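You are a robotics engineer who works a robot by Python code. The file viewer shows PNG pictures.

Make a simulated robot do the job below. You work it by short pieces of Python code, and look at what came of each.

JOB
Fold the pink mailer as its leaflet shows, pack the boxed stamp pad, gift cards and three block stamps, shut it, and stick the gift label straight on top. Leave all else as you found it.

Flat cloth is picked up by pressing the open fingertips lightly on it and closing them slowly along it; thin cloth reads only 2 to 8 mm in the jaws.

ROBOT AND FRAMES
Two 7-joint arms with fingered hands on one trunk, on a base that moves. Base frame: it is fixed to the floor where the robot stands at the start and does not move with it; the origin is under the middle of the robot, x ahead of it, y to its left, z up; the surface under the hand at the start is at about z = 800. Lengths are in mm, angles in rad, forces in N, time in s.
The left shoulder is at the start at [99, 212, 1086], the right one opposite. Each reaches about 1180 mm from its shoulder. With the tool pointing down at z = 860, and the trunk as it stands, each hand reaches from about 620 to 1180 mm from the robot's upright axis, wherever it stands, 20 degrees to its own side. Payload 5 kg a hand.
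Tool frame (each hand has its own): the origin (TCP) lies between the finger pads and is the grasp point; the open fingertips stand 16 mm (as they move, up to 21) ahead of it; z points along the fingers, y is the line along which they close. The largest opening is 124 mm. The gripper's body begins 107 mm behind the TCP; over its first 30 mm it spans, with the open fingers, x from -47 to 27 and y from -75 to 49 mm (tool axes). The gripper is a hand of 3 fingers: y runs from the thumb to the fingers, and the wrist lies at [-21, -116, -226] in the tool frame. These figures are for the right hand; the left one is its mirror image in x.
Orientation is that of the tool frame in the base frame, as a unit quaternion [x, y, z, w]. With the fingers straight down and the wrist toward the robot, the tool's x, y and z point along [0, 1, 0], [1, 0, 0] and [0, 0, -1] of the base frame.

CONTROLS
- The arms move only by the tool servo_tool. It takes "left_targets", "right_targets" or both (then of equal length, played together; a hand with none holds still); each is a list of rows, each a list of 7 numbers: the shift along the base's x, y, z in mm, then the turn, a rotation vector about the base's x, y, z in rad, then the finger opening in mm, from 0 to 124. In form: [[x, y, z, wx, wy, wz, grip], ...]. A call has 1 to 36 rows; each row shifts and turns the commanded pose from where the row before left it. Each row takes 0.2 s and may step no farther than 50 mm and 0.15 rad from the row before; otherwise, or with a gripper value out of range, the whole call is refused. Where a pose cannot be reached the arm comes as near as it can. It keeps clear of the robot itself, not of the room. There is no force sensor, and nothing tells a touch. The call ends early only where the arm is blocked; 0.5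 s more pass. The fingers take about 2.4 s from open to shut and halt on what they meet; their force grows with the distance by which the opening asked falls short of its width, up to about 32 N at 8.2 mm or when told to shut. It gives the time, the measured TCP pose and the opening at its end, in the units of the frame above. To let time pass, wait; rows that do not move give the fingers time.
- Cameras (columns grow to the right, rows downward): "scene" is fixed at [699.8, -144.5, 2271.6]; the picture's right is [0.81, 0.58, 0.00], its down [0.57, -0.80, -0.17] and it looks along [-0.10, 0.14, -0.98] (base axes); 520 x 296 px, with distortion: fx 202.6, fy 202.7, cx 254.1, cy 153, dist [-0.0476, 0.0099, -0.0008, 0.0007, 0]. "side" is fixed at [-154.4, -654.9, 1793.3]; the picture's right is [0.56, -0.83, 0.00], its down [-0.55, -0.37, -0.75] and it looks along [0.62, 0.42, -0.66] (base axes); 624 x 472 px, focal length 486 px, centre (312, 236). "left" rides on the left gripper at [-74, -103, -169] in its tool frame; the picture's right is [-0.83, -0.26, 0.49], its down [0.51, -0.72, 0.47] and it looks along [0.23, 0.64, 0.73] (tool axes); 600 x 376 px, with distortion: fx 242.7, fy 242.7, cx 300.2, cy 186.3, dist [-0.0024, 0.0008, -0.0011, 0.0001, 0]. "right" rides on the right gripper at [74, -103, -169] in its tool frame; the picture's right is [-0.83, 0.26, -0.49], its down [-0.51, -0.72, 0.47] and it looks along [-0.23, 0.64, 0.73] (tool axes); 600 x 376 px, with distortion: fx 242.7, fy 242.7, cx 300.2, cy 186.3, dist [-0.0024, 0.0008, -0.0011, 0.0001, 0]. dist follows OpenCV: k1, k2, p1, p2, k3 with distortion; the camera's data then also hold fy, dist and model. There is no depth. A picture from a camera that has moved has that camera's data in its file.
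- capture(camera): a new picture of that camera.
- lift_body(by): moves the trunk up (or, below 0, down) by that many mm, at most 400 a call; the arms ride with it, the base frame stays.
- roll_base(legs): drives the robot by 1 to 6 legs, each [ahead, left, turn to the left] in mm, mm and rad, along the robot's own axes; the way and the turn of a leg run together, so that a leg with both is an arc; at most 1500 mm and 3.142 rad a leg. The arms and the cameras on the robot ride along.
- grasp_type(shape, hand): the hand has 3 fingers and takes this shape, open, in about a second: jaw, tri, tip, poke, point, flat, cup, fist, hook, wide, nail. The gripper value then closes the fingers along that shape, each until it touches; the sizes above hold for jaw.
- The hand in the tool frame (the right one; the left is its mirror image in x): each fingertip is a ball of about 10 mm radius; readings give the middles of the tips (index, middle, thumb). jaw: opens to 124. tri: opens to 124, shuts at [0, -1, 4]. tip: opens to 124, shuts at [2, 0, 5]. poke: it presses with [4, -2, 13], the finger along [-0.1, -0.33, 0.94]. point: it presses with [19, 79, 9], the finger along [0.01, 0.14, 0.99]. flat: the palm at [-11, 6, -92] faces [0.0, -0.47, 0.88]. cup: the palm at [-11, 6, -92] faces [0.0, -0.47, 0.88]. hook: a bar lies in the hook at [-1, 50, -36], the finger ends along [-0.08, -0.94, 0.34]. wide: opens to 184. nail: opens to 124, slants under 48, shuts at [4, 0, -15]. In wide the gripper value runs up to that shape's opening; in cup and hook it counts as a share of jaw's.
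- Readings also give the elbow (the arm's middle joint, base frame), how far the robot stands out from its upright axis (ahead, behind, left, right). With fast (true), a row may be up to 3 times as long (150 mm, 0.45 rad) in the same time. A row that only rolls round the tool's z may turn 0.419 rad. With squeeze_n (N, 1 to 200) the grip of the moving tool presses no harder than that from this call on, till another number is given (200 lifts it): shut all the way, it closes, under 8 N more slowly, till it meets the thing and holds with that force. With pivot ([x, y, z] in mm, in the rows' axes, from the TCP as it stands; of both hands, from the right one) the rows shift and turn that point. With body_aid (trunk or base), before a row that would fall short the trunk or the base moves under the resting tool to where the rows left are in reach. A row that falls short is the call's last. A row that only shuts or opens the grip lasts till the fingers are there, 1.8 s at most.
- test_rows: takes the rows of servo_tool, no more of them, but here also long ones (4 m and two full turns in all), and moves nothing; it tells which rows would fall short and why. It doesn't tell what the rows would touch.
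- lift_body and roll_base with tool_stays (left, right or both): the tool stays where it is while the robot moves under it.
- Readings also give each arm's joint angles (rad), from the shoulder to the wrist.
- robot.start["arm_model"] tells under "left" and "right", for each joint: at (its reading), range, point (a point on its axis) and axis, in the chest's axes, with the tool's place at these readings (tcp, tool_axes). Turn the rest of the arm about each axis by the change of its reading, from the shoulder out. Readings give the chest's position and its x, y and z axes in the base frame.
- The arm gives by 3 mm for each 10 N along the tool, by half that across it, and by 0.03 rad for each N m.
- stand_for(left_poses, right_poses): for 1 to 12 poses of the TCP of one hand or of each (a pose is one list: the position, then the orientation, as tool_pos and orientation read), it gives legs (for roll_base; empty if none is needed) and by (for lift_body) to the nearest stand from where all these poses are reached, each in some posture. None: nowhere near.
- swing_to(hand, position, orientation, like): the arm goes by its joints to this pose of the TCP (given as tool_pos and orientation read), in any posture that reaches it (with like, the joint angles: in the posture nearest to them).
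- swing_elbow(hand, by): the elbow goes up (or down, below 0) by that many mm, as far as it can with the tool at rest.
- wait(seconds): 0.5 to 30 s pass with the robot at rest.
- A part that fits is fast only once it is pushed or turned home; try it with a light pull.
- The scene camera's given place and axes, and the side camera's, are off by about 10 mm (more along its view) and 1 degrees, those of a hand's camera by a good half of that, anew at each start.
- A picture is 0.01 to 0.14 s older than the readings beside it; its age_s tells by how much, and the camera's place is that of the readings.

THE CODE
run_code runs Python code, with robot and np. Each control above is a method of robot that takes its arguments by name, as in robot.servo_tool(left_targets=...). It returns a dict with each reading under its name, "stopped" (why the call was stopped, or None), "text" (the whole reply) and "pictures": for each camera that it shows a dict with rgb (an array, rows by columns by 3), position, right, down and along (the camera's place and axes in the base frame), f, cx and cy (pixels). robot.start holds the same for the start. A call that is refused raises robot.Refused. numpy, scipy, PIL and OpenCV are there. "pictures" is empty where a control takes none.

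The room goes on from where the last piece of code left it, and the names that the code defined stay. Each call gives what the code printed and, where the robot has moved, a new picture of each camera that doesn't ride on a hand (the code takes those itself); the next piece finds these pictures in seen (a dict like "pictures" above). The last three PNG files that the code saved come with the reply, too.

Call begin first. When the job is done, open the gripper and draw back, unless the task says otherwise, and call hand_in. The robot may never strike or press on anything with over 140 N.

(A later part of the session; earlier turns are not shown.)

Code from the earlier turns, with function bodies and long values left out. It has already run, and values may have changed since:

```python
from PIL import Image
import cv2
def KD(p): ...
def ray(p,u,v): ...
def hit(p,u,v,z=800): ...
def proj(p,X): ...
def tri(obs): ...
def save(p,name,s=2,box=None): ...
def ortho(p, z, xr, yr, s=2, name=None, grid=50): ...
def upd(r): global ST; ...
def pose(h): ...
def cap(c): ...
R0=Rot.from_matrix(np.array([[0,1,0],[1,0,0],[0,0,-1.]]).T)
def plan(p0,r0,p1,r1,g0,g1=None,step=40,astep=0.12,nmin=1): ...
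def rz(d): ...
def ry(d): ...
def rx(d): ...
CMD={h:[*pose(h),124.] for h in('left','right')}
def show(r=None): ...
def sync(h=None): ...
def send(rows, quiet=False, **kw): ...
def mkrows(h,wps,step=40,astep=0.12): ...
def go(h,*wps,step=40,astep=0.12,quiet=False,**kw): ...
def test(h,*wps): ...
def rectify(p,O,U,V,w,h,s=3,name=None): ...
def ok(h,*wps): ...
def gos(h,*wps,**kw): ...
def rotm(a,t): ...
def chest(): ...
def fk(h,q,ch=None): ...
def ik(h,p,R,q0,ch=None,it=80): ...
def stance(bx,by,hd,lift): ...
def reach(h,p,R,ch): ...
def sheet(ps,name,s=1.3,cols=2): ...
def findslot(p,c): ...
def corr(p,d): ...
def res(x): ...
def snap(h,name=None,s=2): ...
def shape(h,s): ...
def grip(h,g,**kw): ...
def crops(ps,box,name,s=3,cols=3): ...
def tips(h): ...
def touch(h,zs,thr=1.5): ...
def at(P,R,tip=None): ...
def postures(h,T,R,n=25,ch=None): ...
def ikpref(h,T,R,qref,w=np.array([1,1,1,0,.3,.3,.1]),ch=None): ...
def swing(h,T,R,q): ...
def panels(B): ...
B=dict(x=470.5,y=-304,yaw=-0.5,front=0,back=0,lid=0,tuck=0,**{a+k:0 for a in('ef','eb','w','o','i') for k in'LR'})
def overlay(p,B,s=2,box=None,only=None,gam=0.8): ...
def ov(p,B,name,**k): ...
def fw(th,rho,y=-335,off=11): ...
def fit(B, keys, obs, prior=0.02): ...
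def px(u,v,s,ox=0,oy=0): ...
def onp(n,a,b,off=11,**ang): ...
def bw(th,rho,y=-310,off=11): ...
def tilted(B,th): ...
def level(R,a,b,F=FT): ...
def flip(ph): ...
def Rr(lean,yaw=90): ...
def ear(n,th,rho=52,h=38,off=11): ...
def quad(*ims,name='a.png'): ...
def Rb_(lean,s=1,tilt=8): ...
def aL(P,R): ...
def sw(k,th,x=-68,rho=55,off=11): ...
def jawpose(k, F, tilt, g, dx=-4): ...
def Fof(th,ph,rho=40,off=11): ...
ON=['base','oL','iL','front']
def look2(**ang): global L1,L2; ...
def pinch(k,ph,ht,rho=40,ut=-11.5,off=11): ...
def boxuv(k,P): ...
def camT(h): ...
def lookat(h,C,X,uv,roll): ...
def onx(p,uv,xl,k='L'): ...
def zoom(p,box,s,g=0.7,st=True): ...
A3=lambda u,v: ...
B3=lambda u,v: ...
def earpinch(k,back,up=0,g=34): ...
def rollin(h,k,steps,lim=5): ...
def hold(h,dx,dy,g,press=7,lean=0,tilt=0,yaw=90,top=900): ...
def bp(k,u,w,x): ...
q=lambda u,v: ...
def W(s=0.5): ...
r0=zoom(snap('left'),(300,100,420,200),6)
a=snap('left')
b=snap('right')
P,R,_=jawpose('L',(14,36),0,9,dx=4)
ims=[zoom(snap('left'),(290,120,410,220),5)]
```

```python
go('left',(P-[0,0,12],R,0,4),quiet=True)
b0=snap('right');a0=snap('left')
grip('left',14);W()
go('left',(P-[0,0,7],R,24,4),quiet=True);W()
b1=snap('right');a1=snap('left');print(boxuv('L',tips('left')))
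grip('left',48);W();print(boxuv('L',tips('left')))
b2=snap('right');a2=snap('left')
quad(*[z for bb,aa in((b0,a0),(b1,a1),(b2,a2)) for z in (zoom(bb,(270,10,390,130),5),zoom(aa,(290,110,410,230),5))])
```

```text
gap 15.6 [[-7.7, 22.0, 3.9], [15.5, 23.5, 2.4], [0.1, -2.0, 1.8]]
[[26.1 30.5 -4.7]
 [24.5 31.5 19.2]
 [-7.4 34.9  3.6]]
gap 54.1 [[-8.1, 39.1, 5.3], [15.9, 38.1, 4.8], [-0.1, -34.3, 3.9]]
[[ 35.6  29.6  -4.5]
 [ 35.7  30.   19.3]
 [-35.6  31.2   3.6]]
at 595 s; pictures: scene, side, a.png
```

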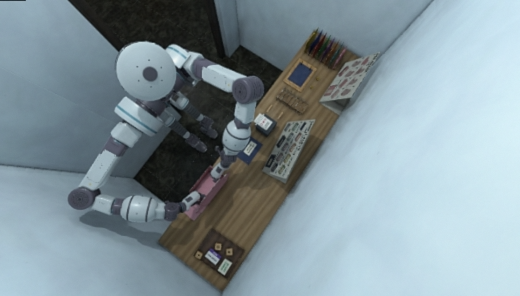

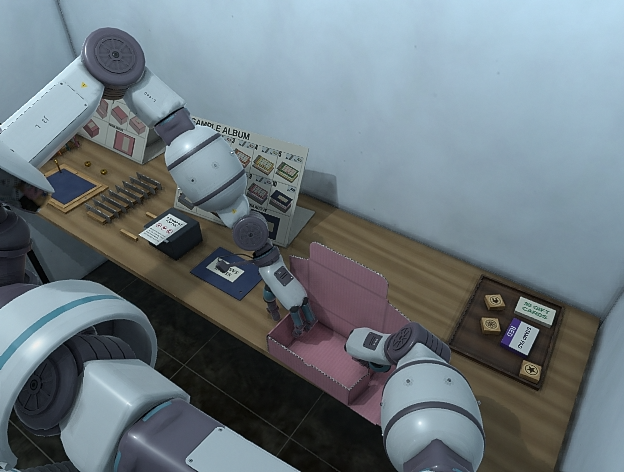

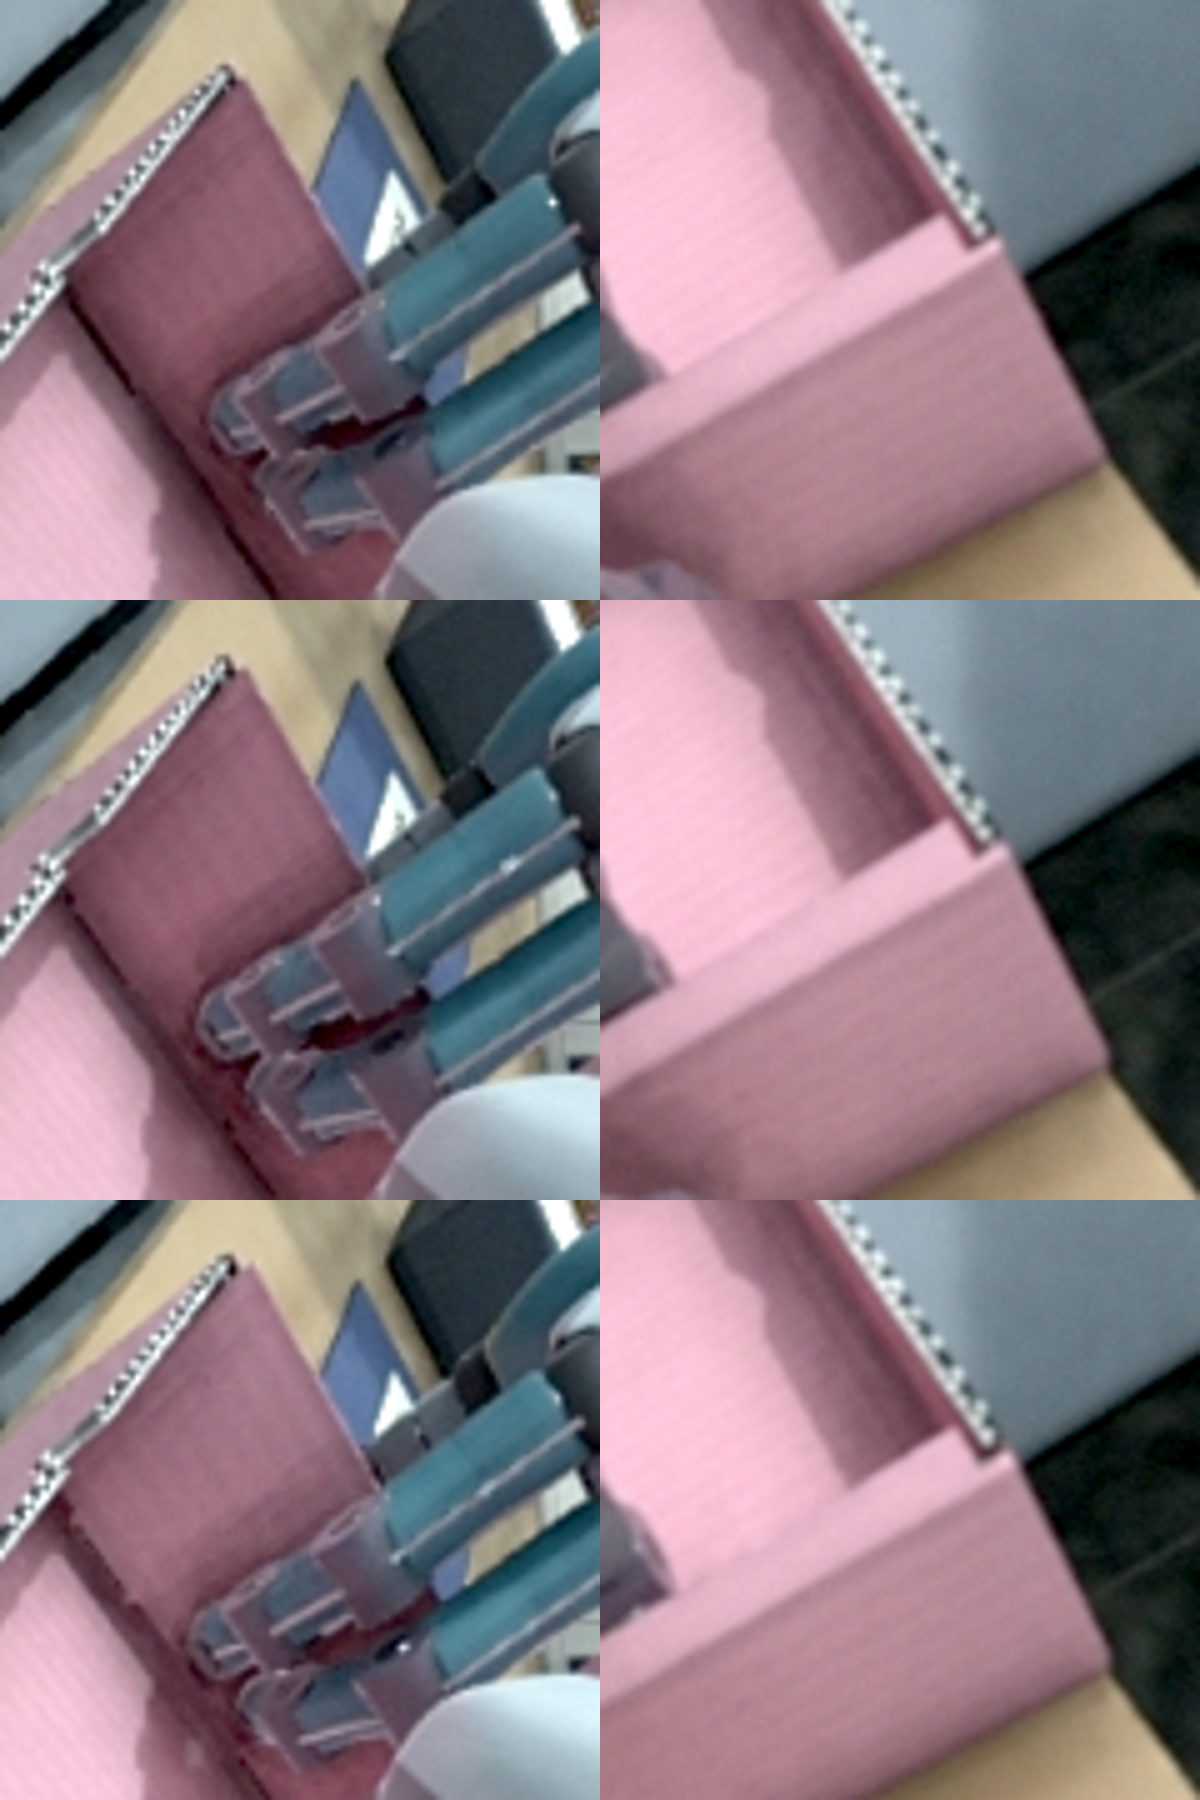

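```python
for (u,v) in ((68,285),(135,390),(215,510),(275,598)):
    P_=hit(b0,*px(u,v,5,270,10),803);print(boxuv('L',P_))
for (u,v) in ((65,1495-1200),(135,1600-1200),(165,1625-1200),(215,1720-1200)):
    P_=hit(b2,*px(u,v,5,270,10),805);print('open',boxuv('L',P_))
def plane_view(p,O,ex,ey,ra,rb,s):
    A_,B_=np.meshgrid(np.arange(ra[0],ra[1],1/s),np.arange(rb[1],rb[0],-1/s))
    P=O+A_.reshape(-1,1)*ex+B_.reshape(-1,1)*ey
    uv=proj(p,P).astype(np.float32)
    im=cv2.remap(p['rgb'],uv[:,0].reshape(A_.shape),uv[:,1].reshape(A_.shape),cv2.INTER_CUBIC).astype(float)
    im=(im-np.percentile(im,0.5))/(np.percentile(im,99)-np.percentile(im,0.5))
    return (255*np.clip(im,0,1)**0.7).astype(np.uint8)
ex=rz(B['yaw']).apply([1,0,0]);ey=rz(B['yaw']).apply([0,1,0])
ims=[plane_view(bb,bp('L',0,0.8,0),ex,ey,(-80,80),(-40,25),8) for bb in (b0,b1,b2)]
Image.fromarray(np.vstack(ims)).save('a.png')
```

```text
[[  8.6   1.  -56.6]]
[[ 11.9   1.  -24.2]]
[[14.4  1.  17.5]]
[[15.6  1.  51.7]]
open [[ 13.9   3.  -55.4]]
open [[ 15.8   3.  -22.6]]
open [[  9.8   3.  -10.5]]
open [[18.2  3.  18.8]]
at 595 s; pictures: a.png
```

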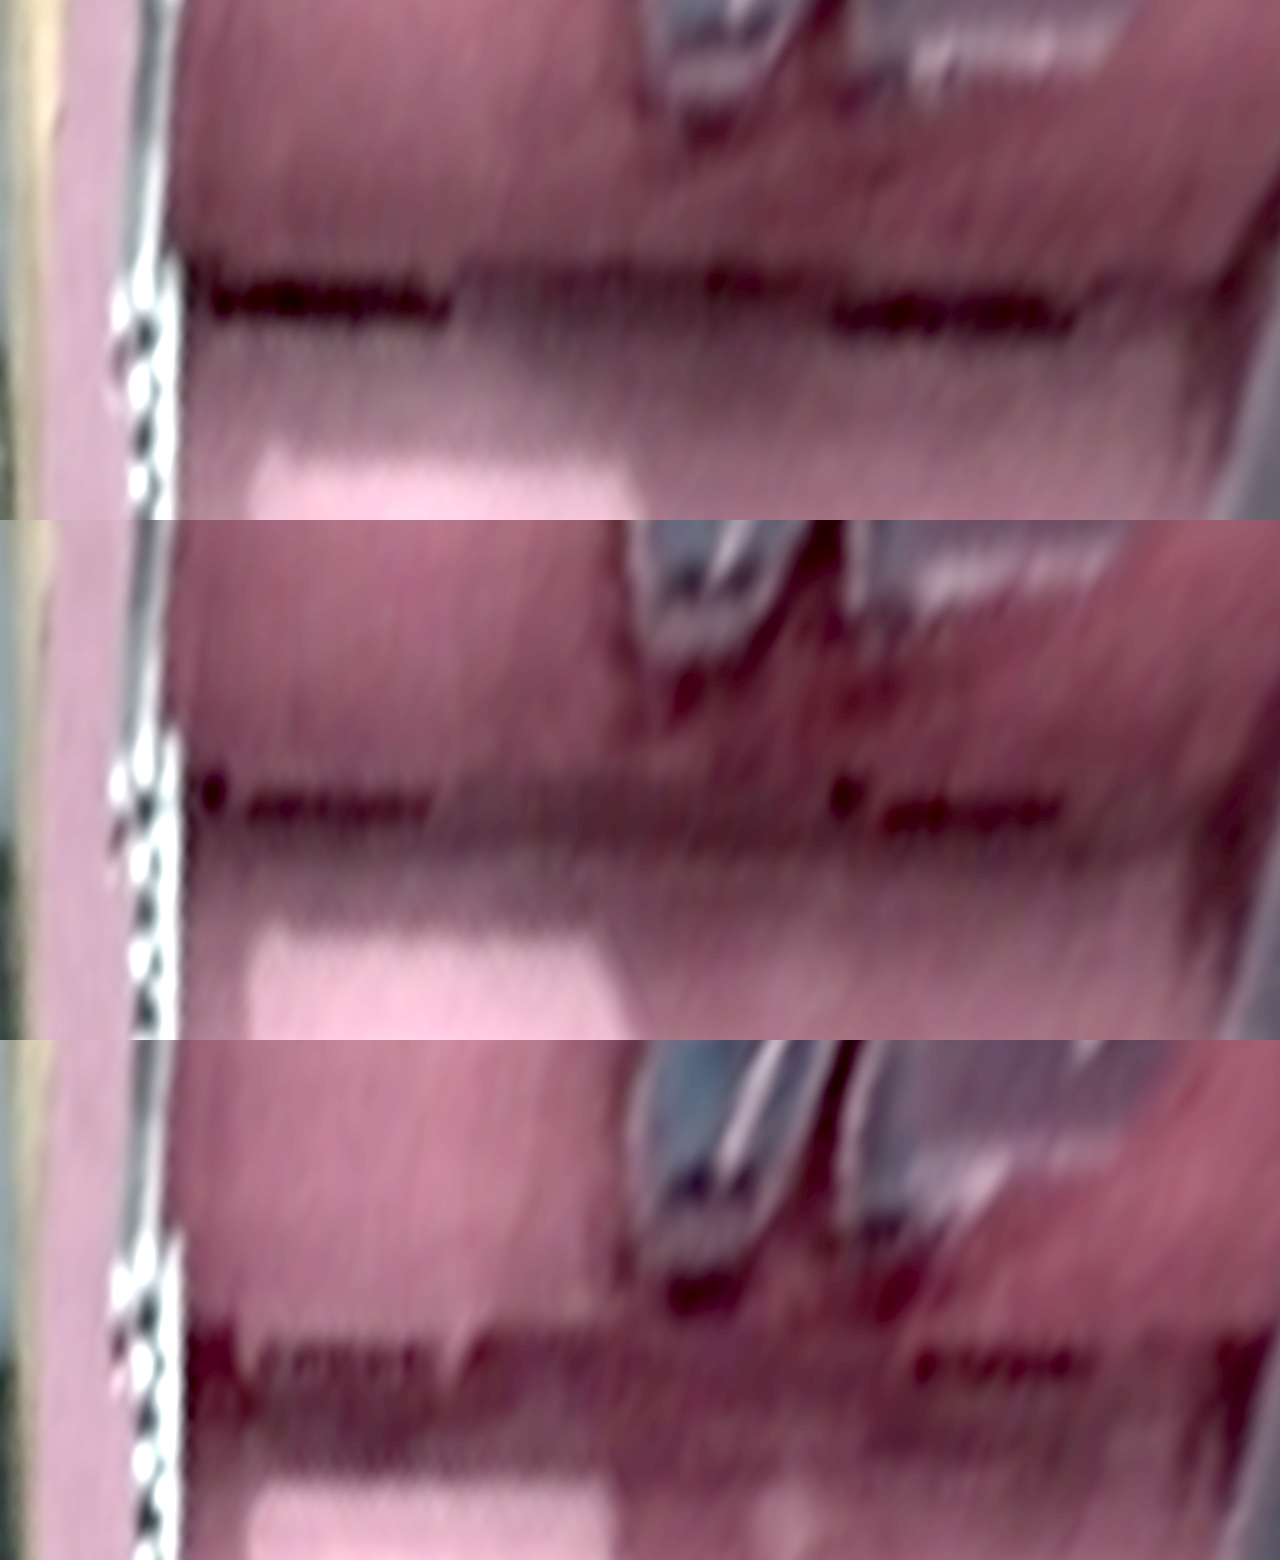

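```python
go('right',earpinch('R',88,0,0)+(3,),astep=0.04,quiet=True)
grip('right',36)
gos('right',earpinch('R',84,0,36)+(4,),earpinch('R',84,80,36)+(15,),quiet=True)
R=rz(60)*ry(-5)*R0
gos('right',([440,-470,930],R,100),([470,-500,860],R,100,20),quiet=True);W()
b=snap('right','b.png',2);print(b['position'])
ims=[plane_view(b,bp('R',0,0.8,0),ex,ey,(-90,90),(-160,20),7)]
Image.fromarray(np.vstack(ims)).save('a.png')
```

```text
gap 35.6 [[8.6, 26.6, 4.9], [-16.1, 28.1, 4.9], [-0.7, -29.2, 3.1]]
[ 348.4 -570.6 1023. ]
at 603 s; pictures: scene, side, b.png, a.png
```

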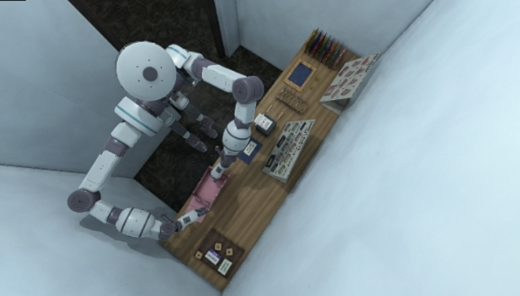

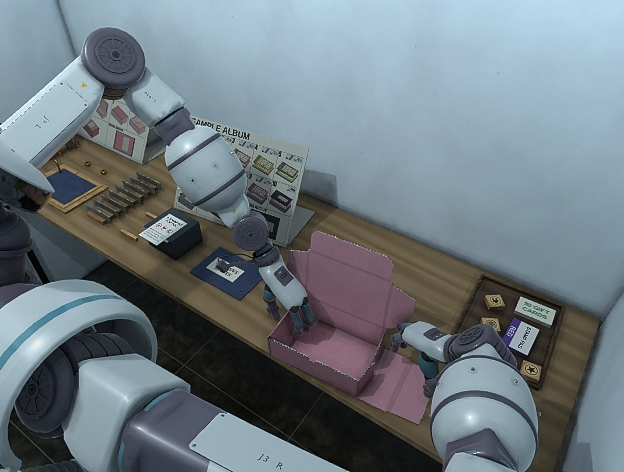

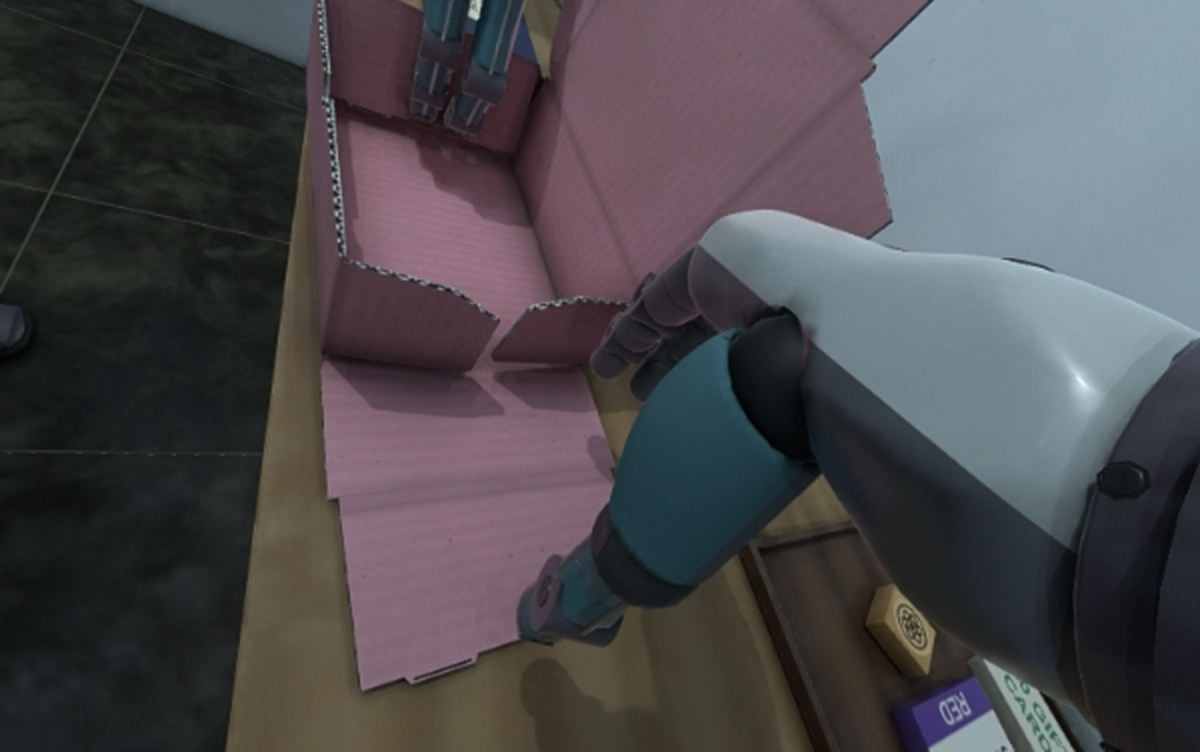

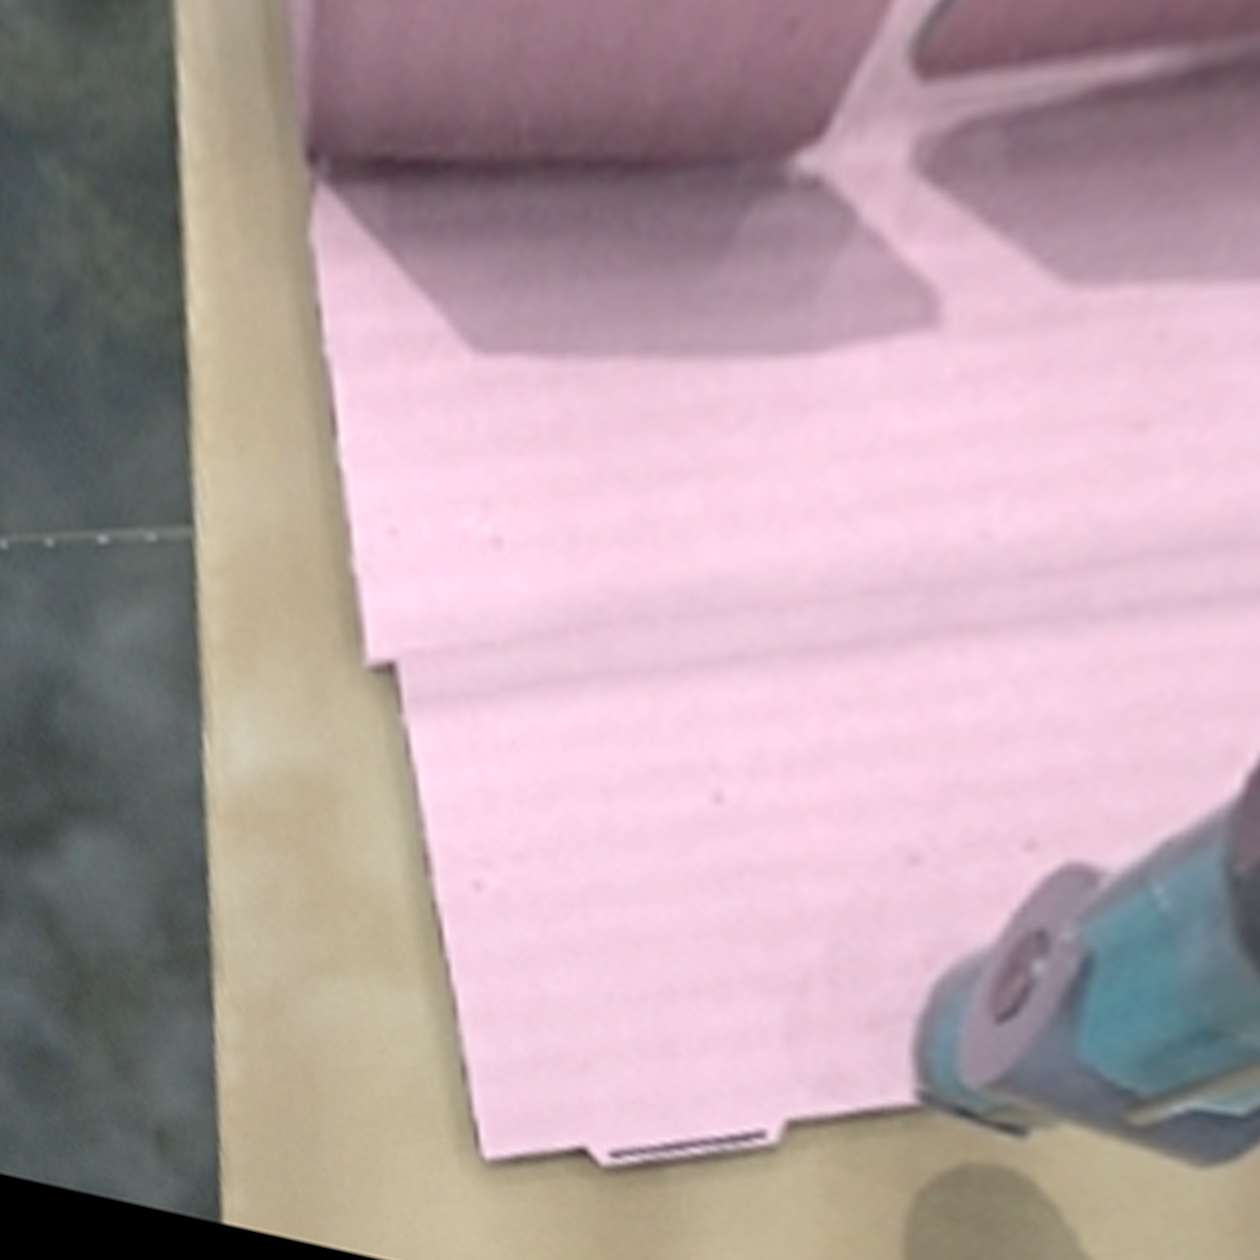

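```python
gos('right',([440,-480,930],None,50,20),([410,-385,915],None,50,20),quiet=True)
grip('left',0,squeeze_n=10);W()
grip('left',26)
P,R,_=jawpose('L',(14,57),0,9,dx=0)
go('left',(P,R,26,6),quiet=True);W()
a=snap('left');b=snap('right')
B['back']=83;B['iL']=165
quad(overlay(b,B,s=1.5,only=ON),overlay(a,B,s=1.5,only=ON));print(boxuv('L',tips('left')))
```

```text
gap 20.9 [[-7.7, 22.5, 4.6], [15.2, 18.9, 4.0], [-1.0, -8.4, 1.8]]
gap 26.1 [[-8.9, 25.1, 4.0], [15.6, 21.7, 3.7], [0.1, -12.5, 1.8]]
[[ 22.2  58.4  -8.6]
 [ 18.4  58.5  15.4]
 [-15.   60.    0.2]]
at 612 s; pictures: scene, side, a.png
```

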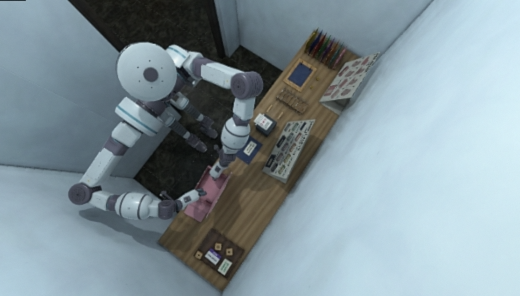

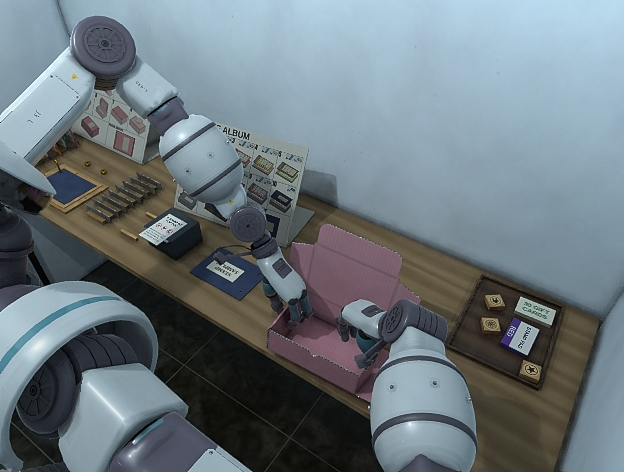

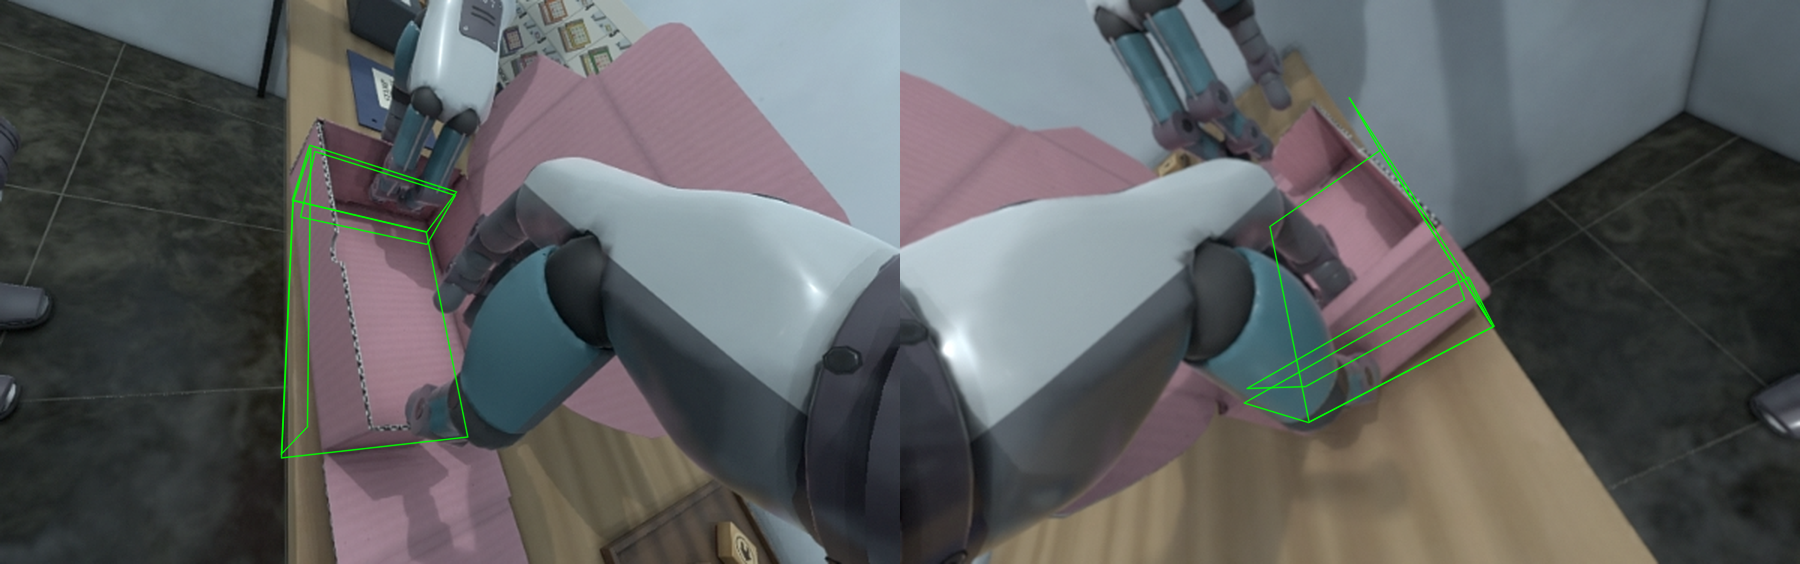

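```python
P,R,_=jawpose('L',(14,27),0,9,dx=0)
go('left',(P,R,26,5),quiet=True);grip('left',0,squeeze_n=25);W()
a=snap('left');b=snap('right')
B['iL']=180
Image.fromarray(overlay(b,B,s=2.5,only=ON)).save('b.png')
Image.fromarray(overlay(a,B,s=2.5,only=ON)).save('a.png');print(boxuv('L',tips('left')))
```

```text
gap 16.7 [[-7.9, 18.3, 3.5], [14.8, 15.7, 3.3], [0.3, -7.4, -0.4]]
[[16.1 28.1 -8.5]
 [13.8 27.9 14.4]
 [-8.8 31.3 -0.6]]
at 616 s; pictures: scene, side, b.png, a.png
```

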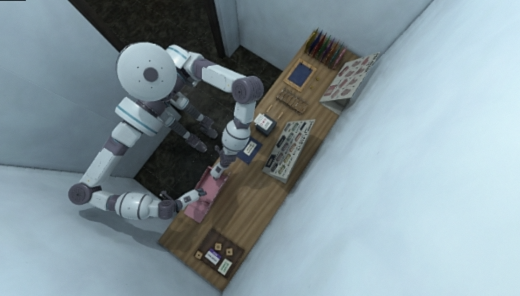

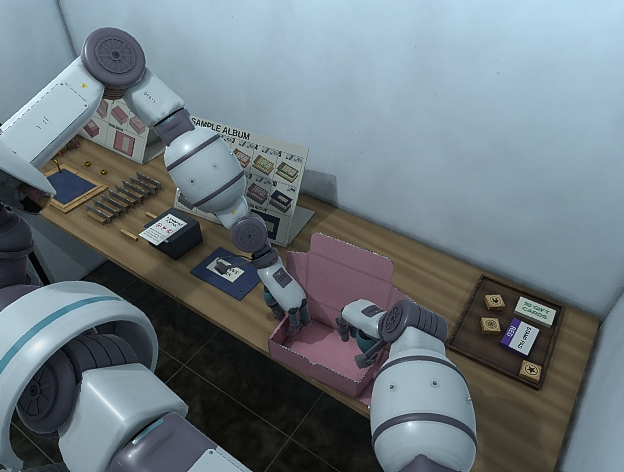

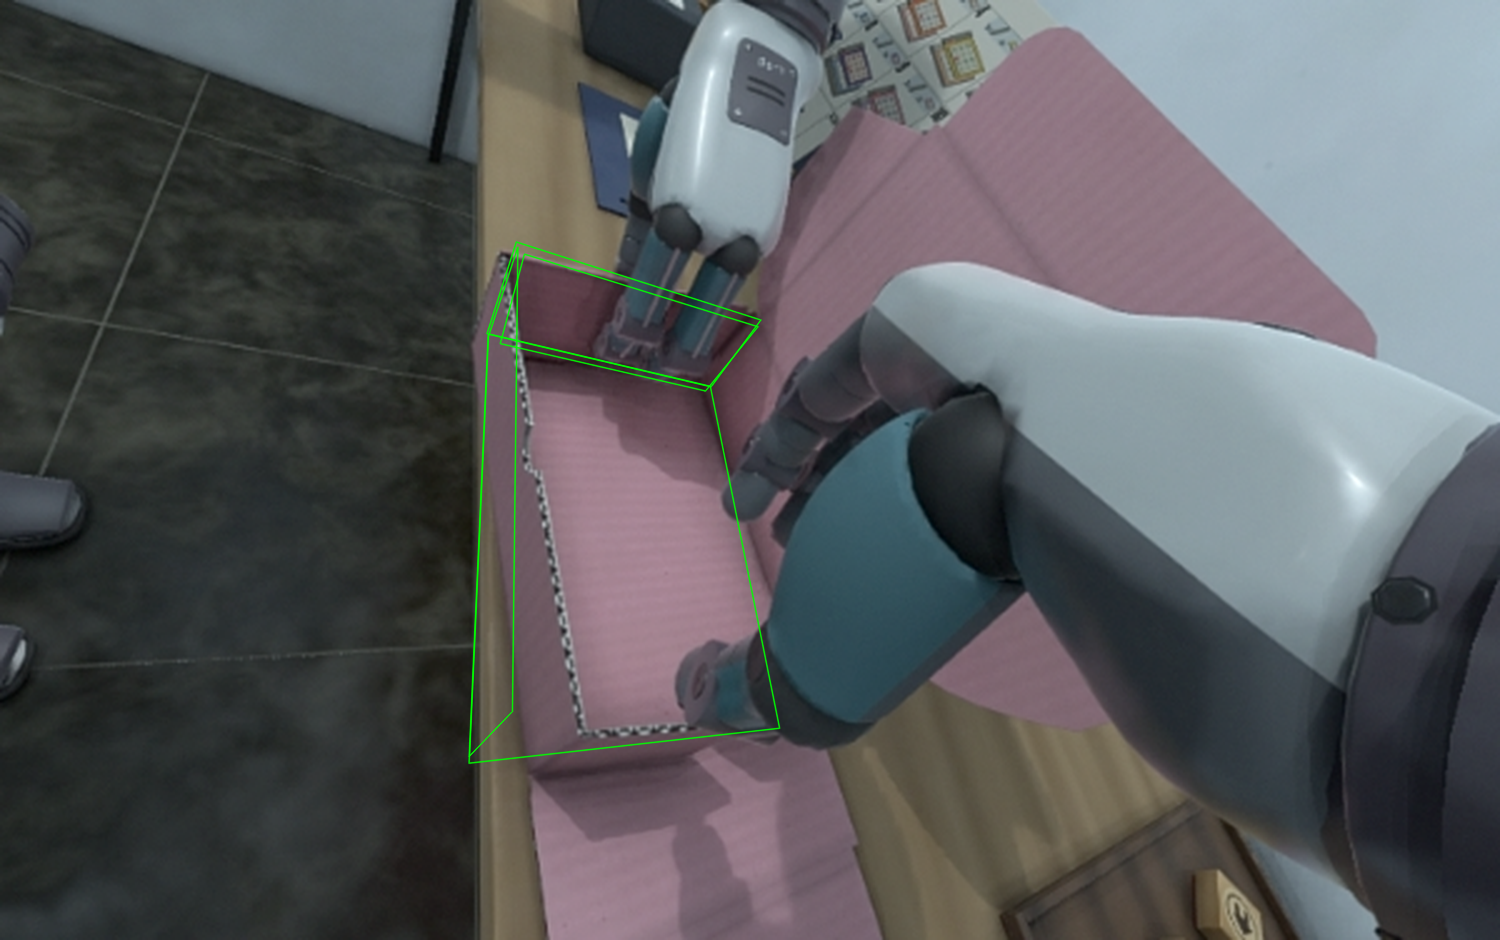

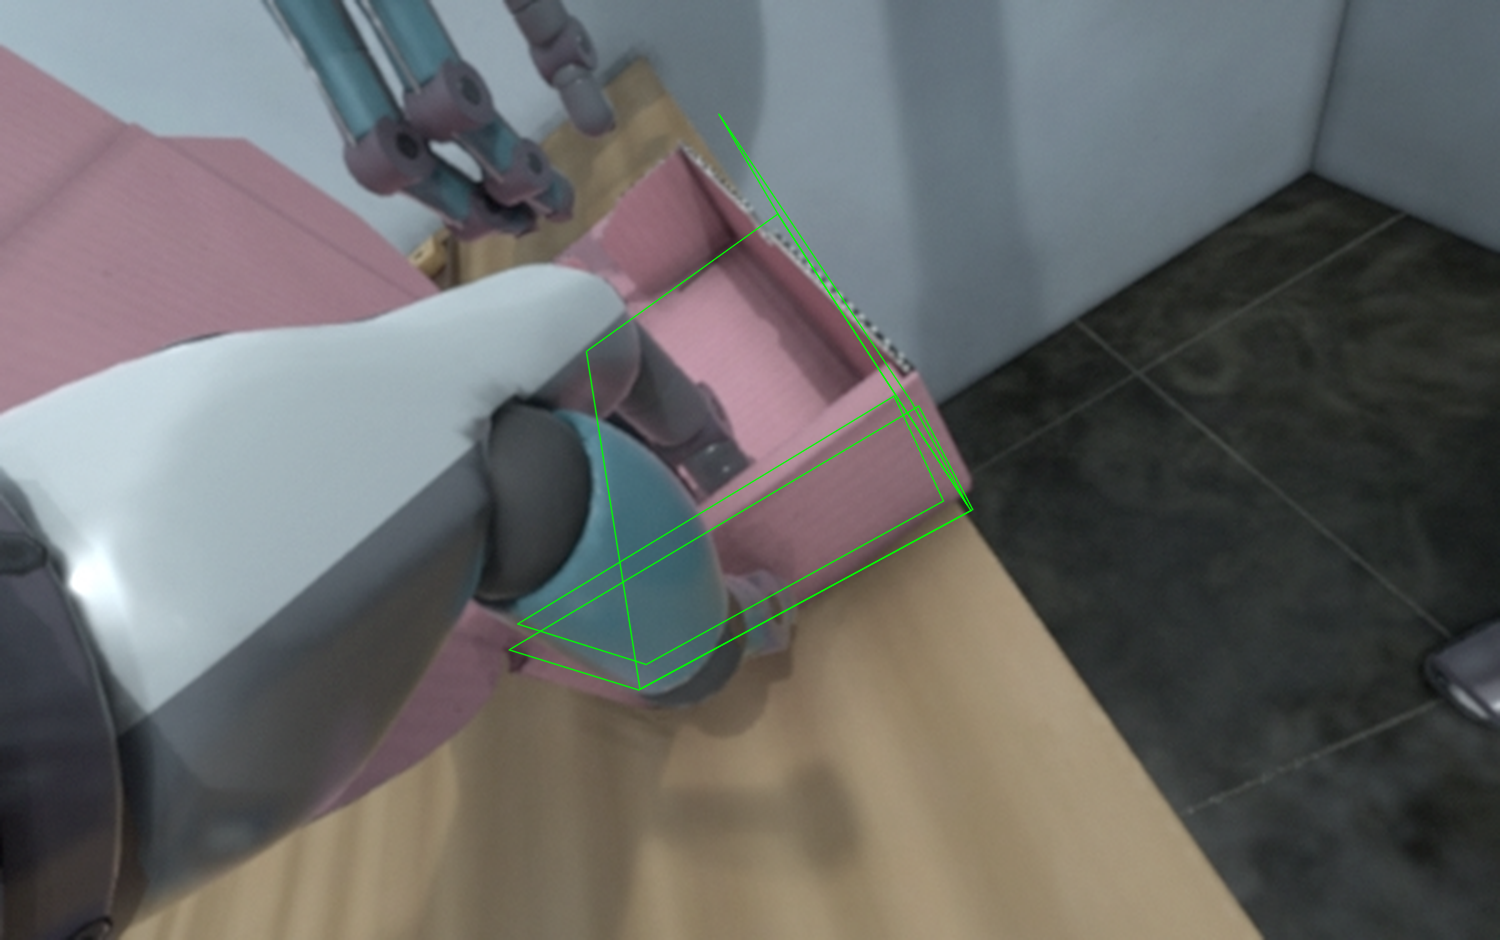

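```python
obs=[(b,'base',(-74.3,-115.5),q(529,775)),(b,'front',(-67.5,-113),q(581,733)),(b,'front',(-67.5,113),q(504,258)),(b,'oR',(75,-68),q(858,846)),
     (b,'wL',(117,58),q(862,109)),
     (a,'oL',(-75,0),q(970,483)),(a,'oL',(-75,68),q(916,373)),(a,'front',(-67.5,-113),q(683,147))]
fit(B,['x','y','yaw','front','back','oL'],obs)
hold('right',-8,-45,40,press=7,yaw=72)
print(boxuv('L',tips('right')))
grip('left',24)
P,R,_=jawpose('L',(14,58),0,9,dx=0)
go('left',(P,R,24,6),astep=0.04,quiet=True);W()
a=snap('left');b=snap('right');B['iL']=165
quad(overlay(b,B,s=5,box=(230,20,380,160),only=ON),overlay(a,B,s=5,box=(250,140,400,280),only=ON));print(boxuv('L',tips('left')))
```

```text
{'x': 425.9, 'y': -302.1, 'yaw': 4.4, 'front': 89.4, 'back': 83.2, 'oL': 90.1} res [ 0.8  0.8  0.7 -0.7  1.1 -0.8 -1.2 -1.  -0.7  0.9 -0.  -0.1 -0.   0.  -1.  -4.7]
left [ 420.2 -184.6  835. ] cmd-err [-1.8  1.4  1.5] ang 0.002 gap 12.2 elb [408.7, 212.4, 1396.6]
right [ 421.8 -348.   820.4] cmd-err [ 0.4 -0.5  8.8] ang 0.005 gap 39.7 elb [100.3, -667.9, 1279.2]
[[132.5  14.1  -7.5]
 [138.7  13.6  16. ]
 [191.3  13.8 -17.4]]
gap 24.8 [[-8.1, 24.4, 3.4], [14.6, 20.8, 5.0], [-0.3, -12.8, 1.3]]
[[ 19.5  60.2  -5.4]
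 [ 19.   60.5  17.2]
 [-14.7  62.9   1.8]]
at 624 s; pictures: scene, side, a.png
```

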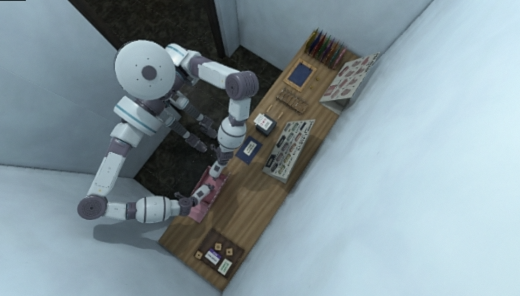

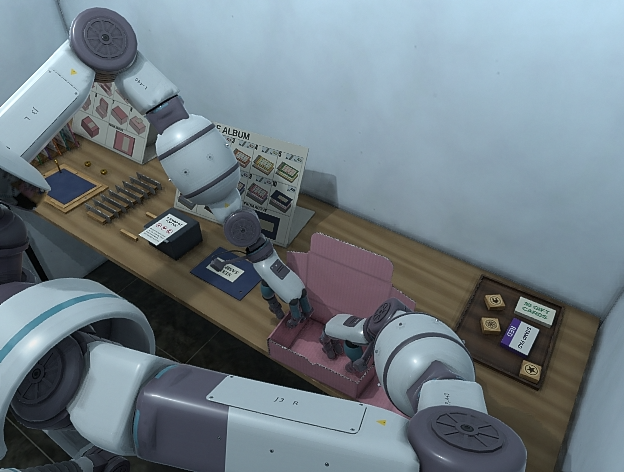

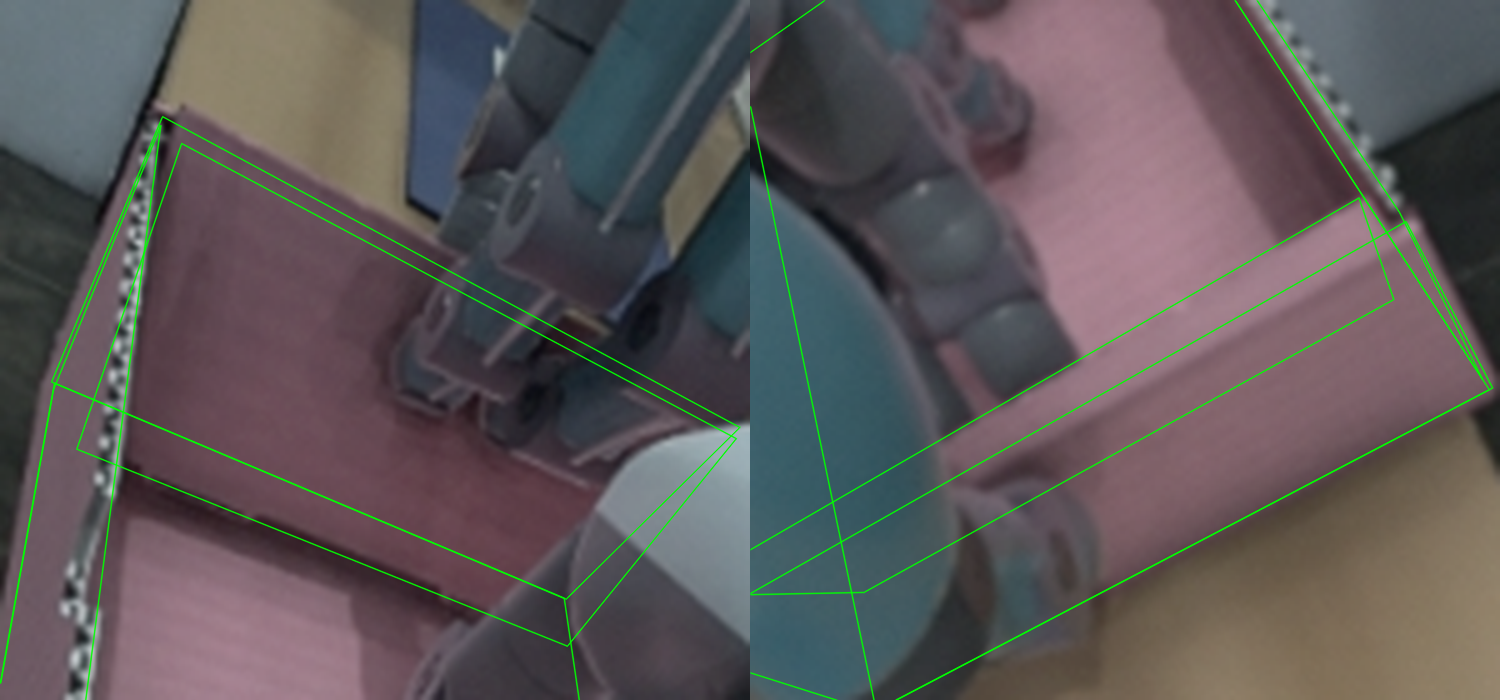

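```python
grip('left',0,squeeze_n=14)
p=CMD['right'][0]
go('right',(p+[0,0,15],None,None,5),(p+[0,-10,100],None,36,25),quiet=True)
gos('right',([440,-440,945],rz(60)*ry(-5)*R0,36,30),quiet=True);W()
a=snap('left');b=snap('right')
Image.fromarray(overlay(b,B,s=2.5)).save('b.png')
print(boxuv('L',tips('left')))
```

```text
gap 13.9 [[-9.1, 18.7, 4.2], [15.3, 19.9, 4.0], [0.3, -7.2, 2.7]]
[[18.4 58.5 -5.7]
 [18.1 58.4 17.8]
 [-8.6 60.9  0.7]]
at 630 s; pictures: scene, side, b.png
```

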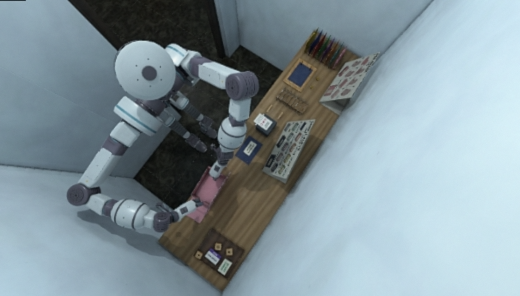

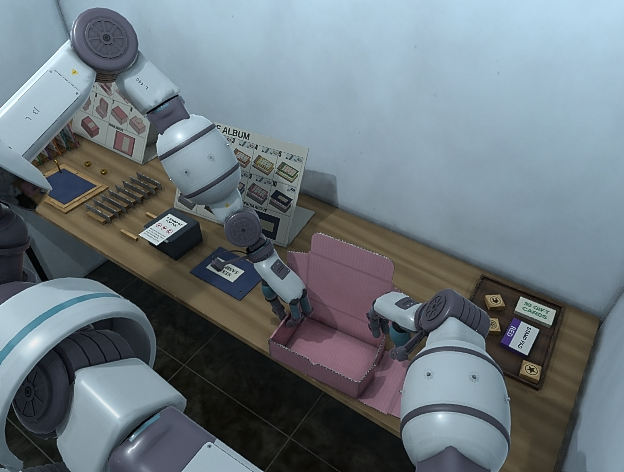

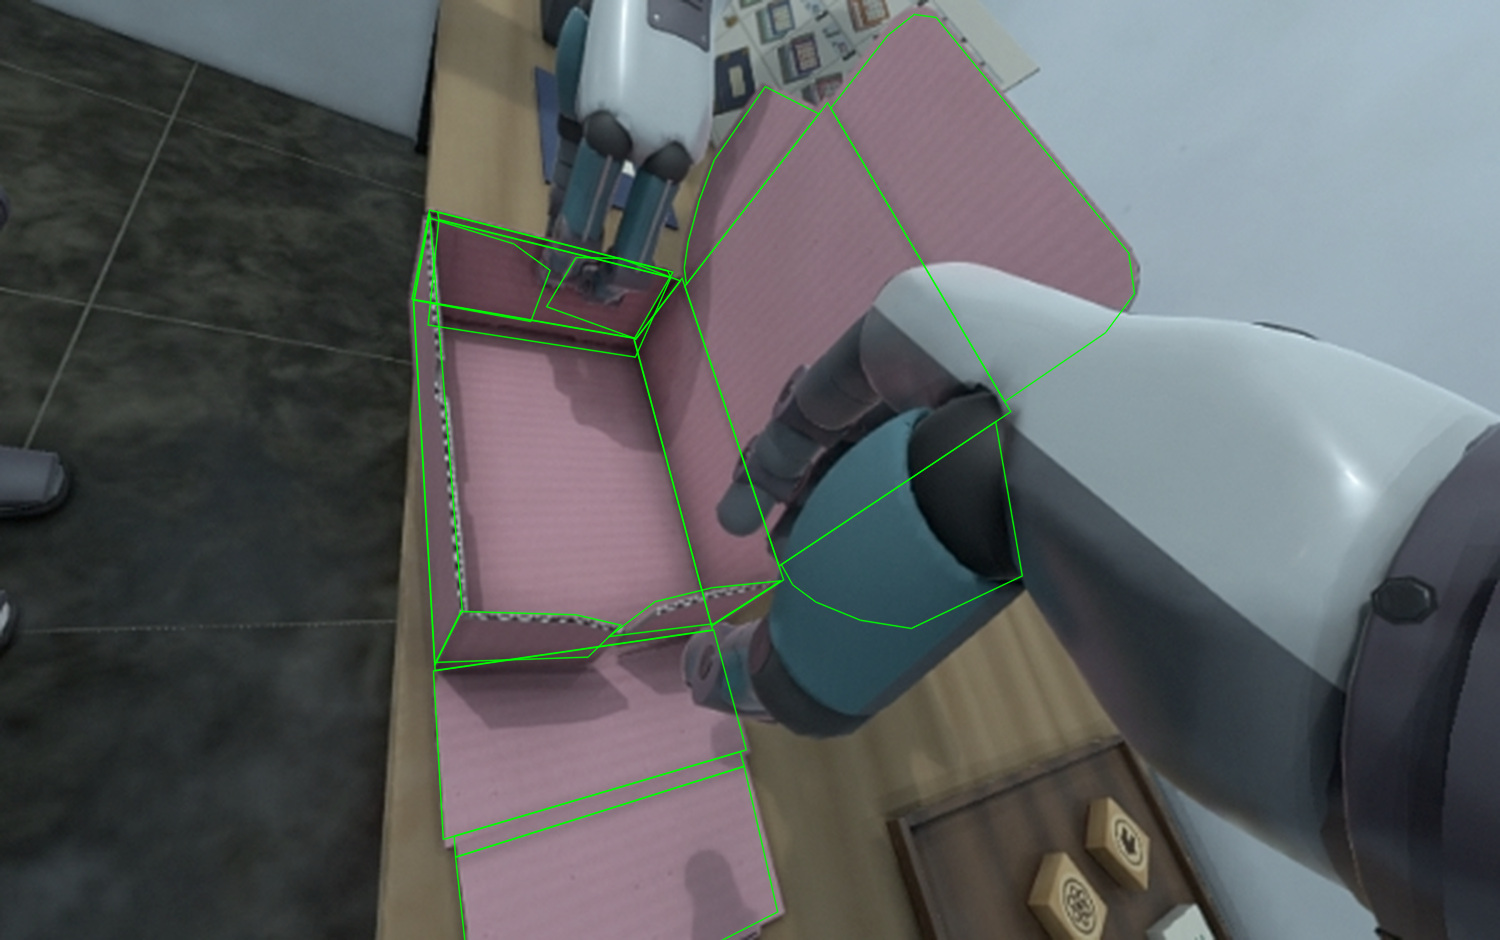

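```python
B['y']-=1.5
gos('right',earpinch('R',83,70,44),earpinch('R',83,0,44)+(12,),quiet=True);W()
grip('right',0,squeeze_n=200)
for bk in (87,91,93):
    go('right',earpinch('R',bk,0,0)+(3,),astep=0.03,quiet=True)
W();B['back']=90
ex=rz(B['yaw']).apply([1,0,0]);ey=rz(B['yaw']).apply([0,1,0])
def foot(p,k='L'):
    s=1 if k=='L' else -1
    return plane_view(p,bp(k,0,0.8,0),rz(B['yaw']).apply([1,0,0]),rz(B['yaw']).apply([0,s,0]),(-80,80),(-32,8),7)
P=CMD['left'][0].copy()
ims=[foot(snap('right'))]
grip('left',0,squeeze_n=18)
for dz in (8,16,22,28,34,40):
    go('left',(P-[0,0,dz],None,0,2),quiet=True);W()
    e=pose('left')[0]-CMD['left'][0];t=boxuv('L',tips('left'))
    print(dz,e,t[:,:2].ravel())
    ims.append(foot(snap('right')))
    if e[2]>17 or t[:,1].min()<12.5:break
Image.fromarray(np.vstack(ims)).save('a.png')
```

```text
gap 4.2 [[7.3, 5.1, 3.5], [-15.2, 6.4, 4.0], [-0.2, -12.6, 2.2]]
gap 10.4 [[-8.8, 17.4, 4.7], [15.4, 19.2, 4.1], [-0.4, -5.9, 2.8]]
8 [2.  0.7 6.6] [14.9 56.5 15.2 57.  -8.6 59.4]
16 [1.2 1.4 9.4] [13.9 53.2 15.3 53.4 -9.1 53.9]
22 [2.5 1.1 9.1] [14.3 46.9 15.7 47.1 -8.7 47.6]
28 [ 1.3  1.3 10.9] [14.  42.7 15.4 42.9 -9.  43.3]
34 [ 0.4  0.9 11.2] [14.4 37.  15.7 37.2 -8.6 37.6]
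40 [ 0.8  2.1 10.7] [13.2 30.5 14.6 30.7 -9.8 31.1]
at 651 s; pictures: scene, side, a.png
```

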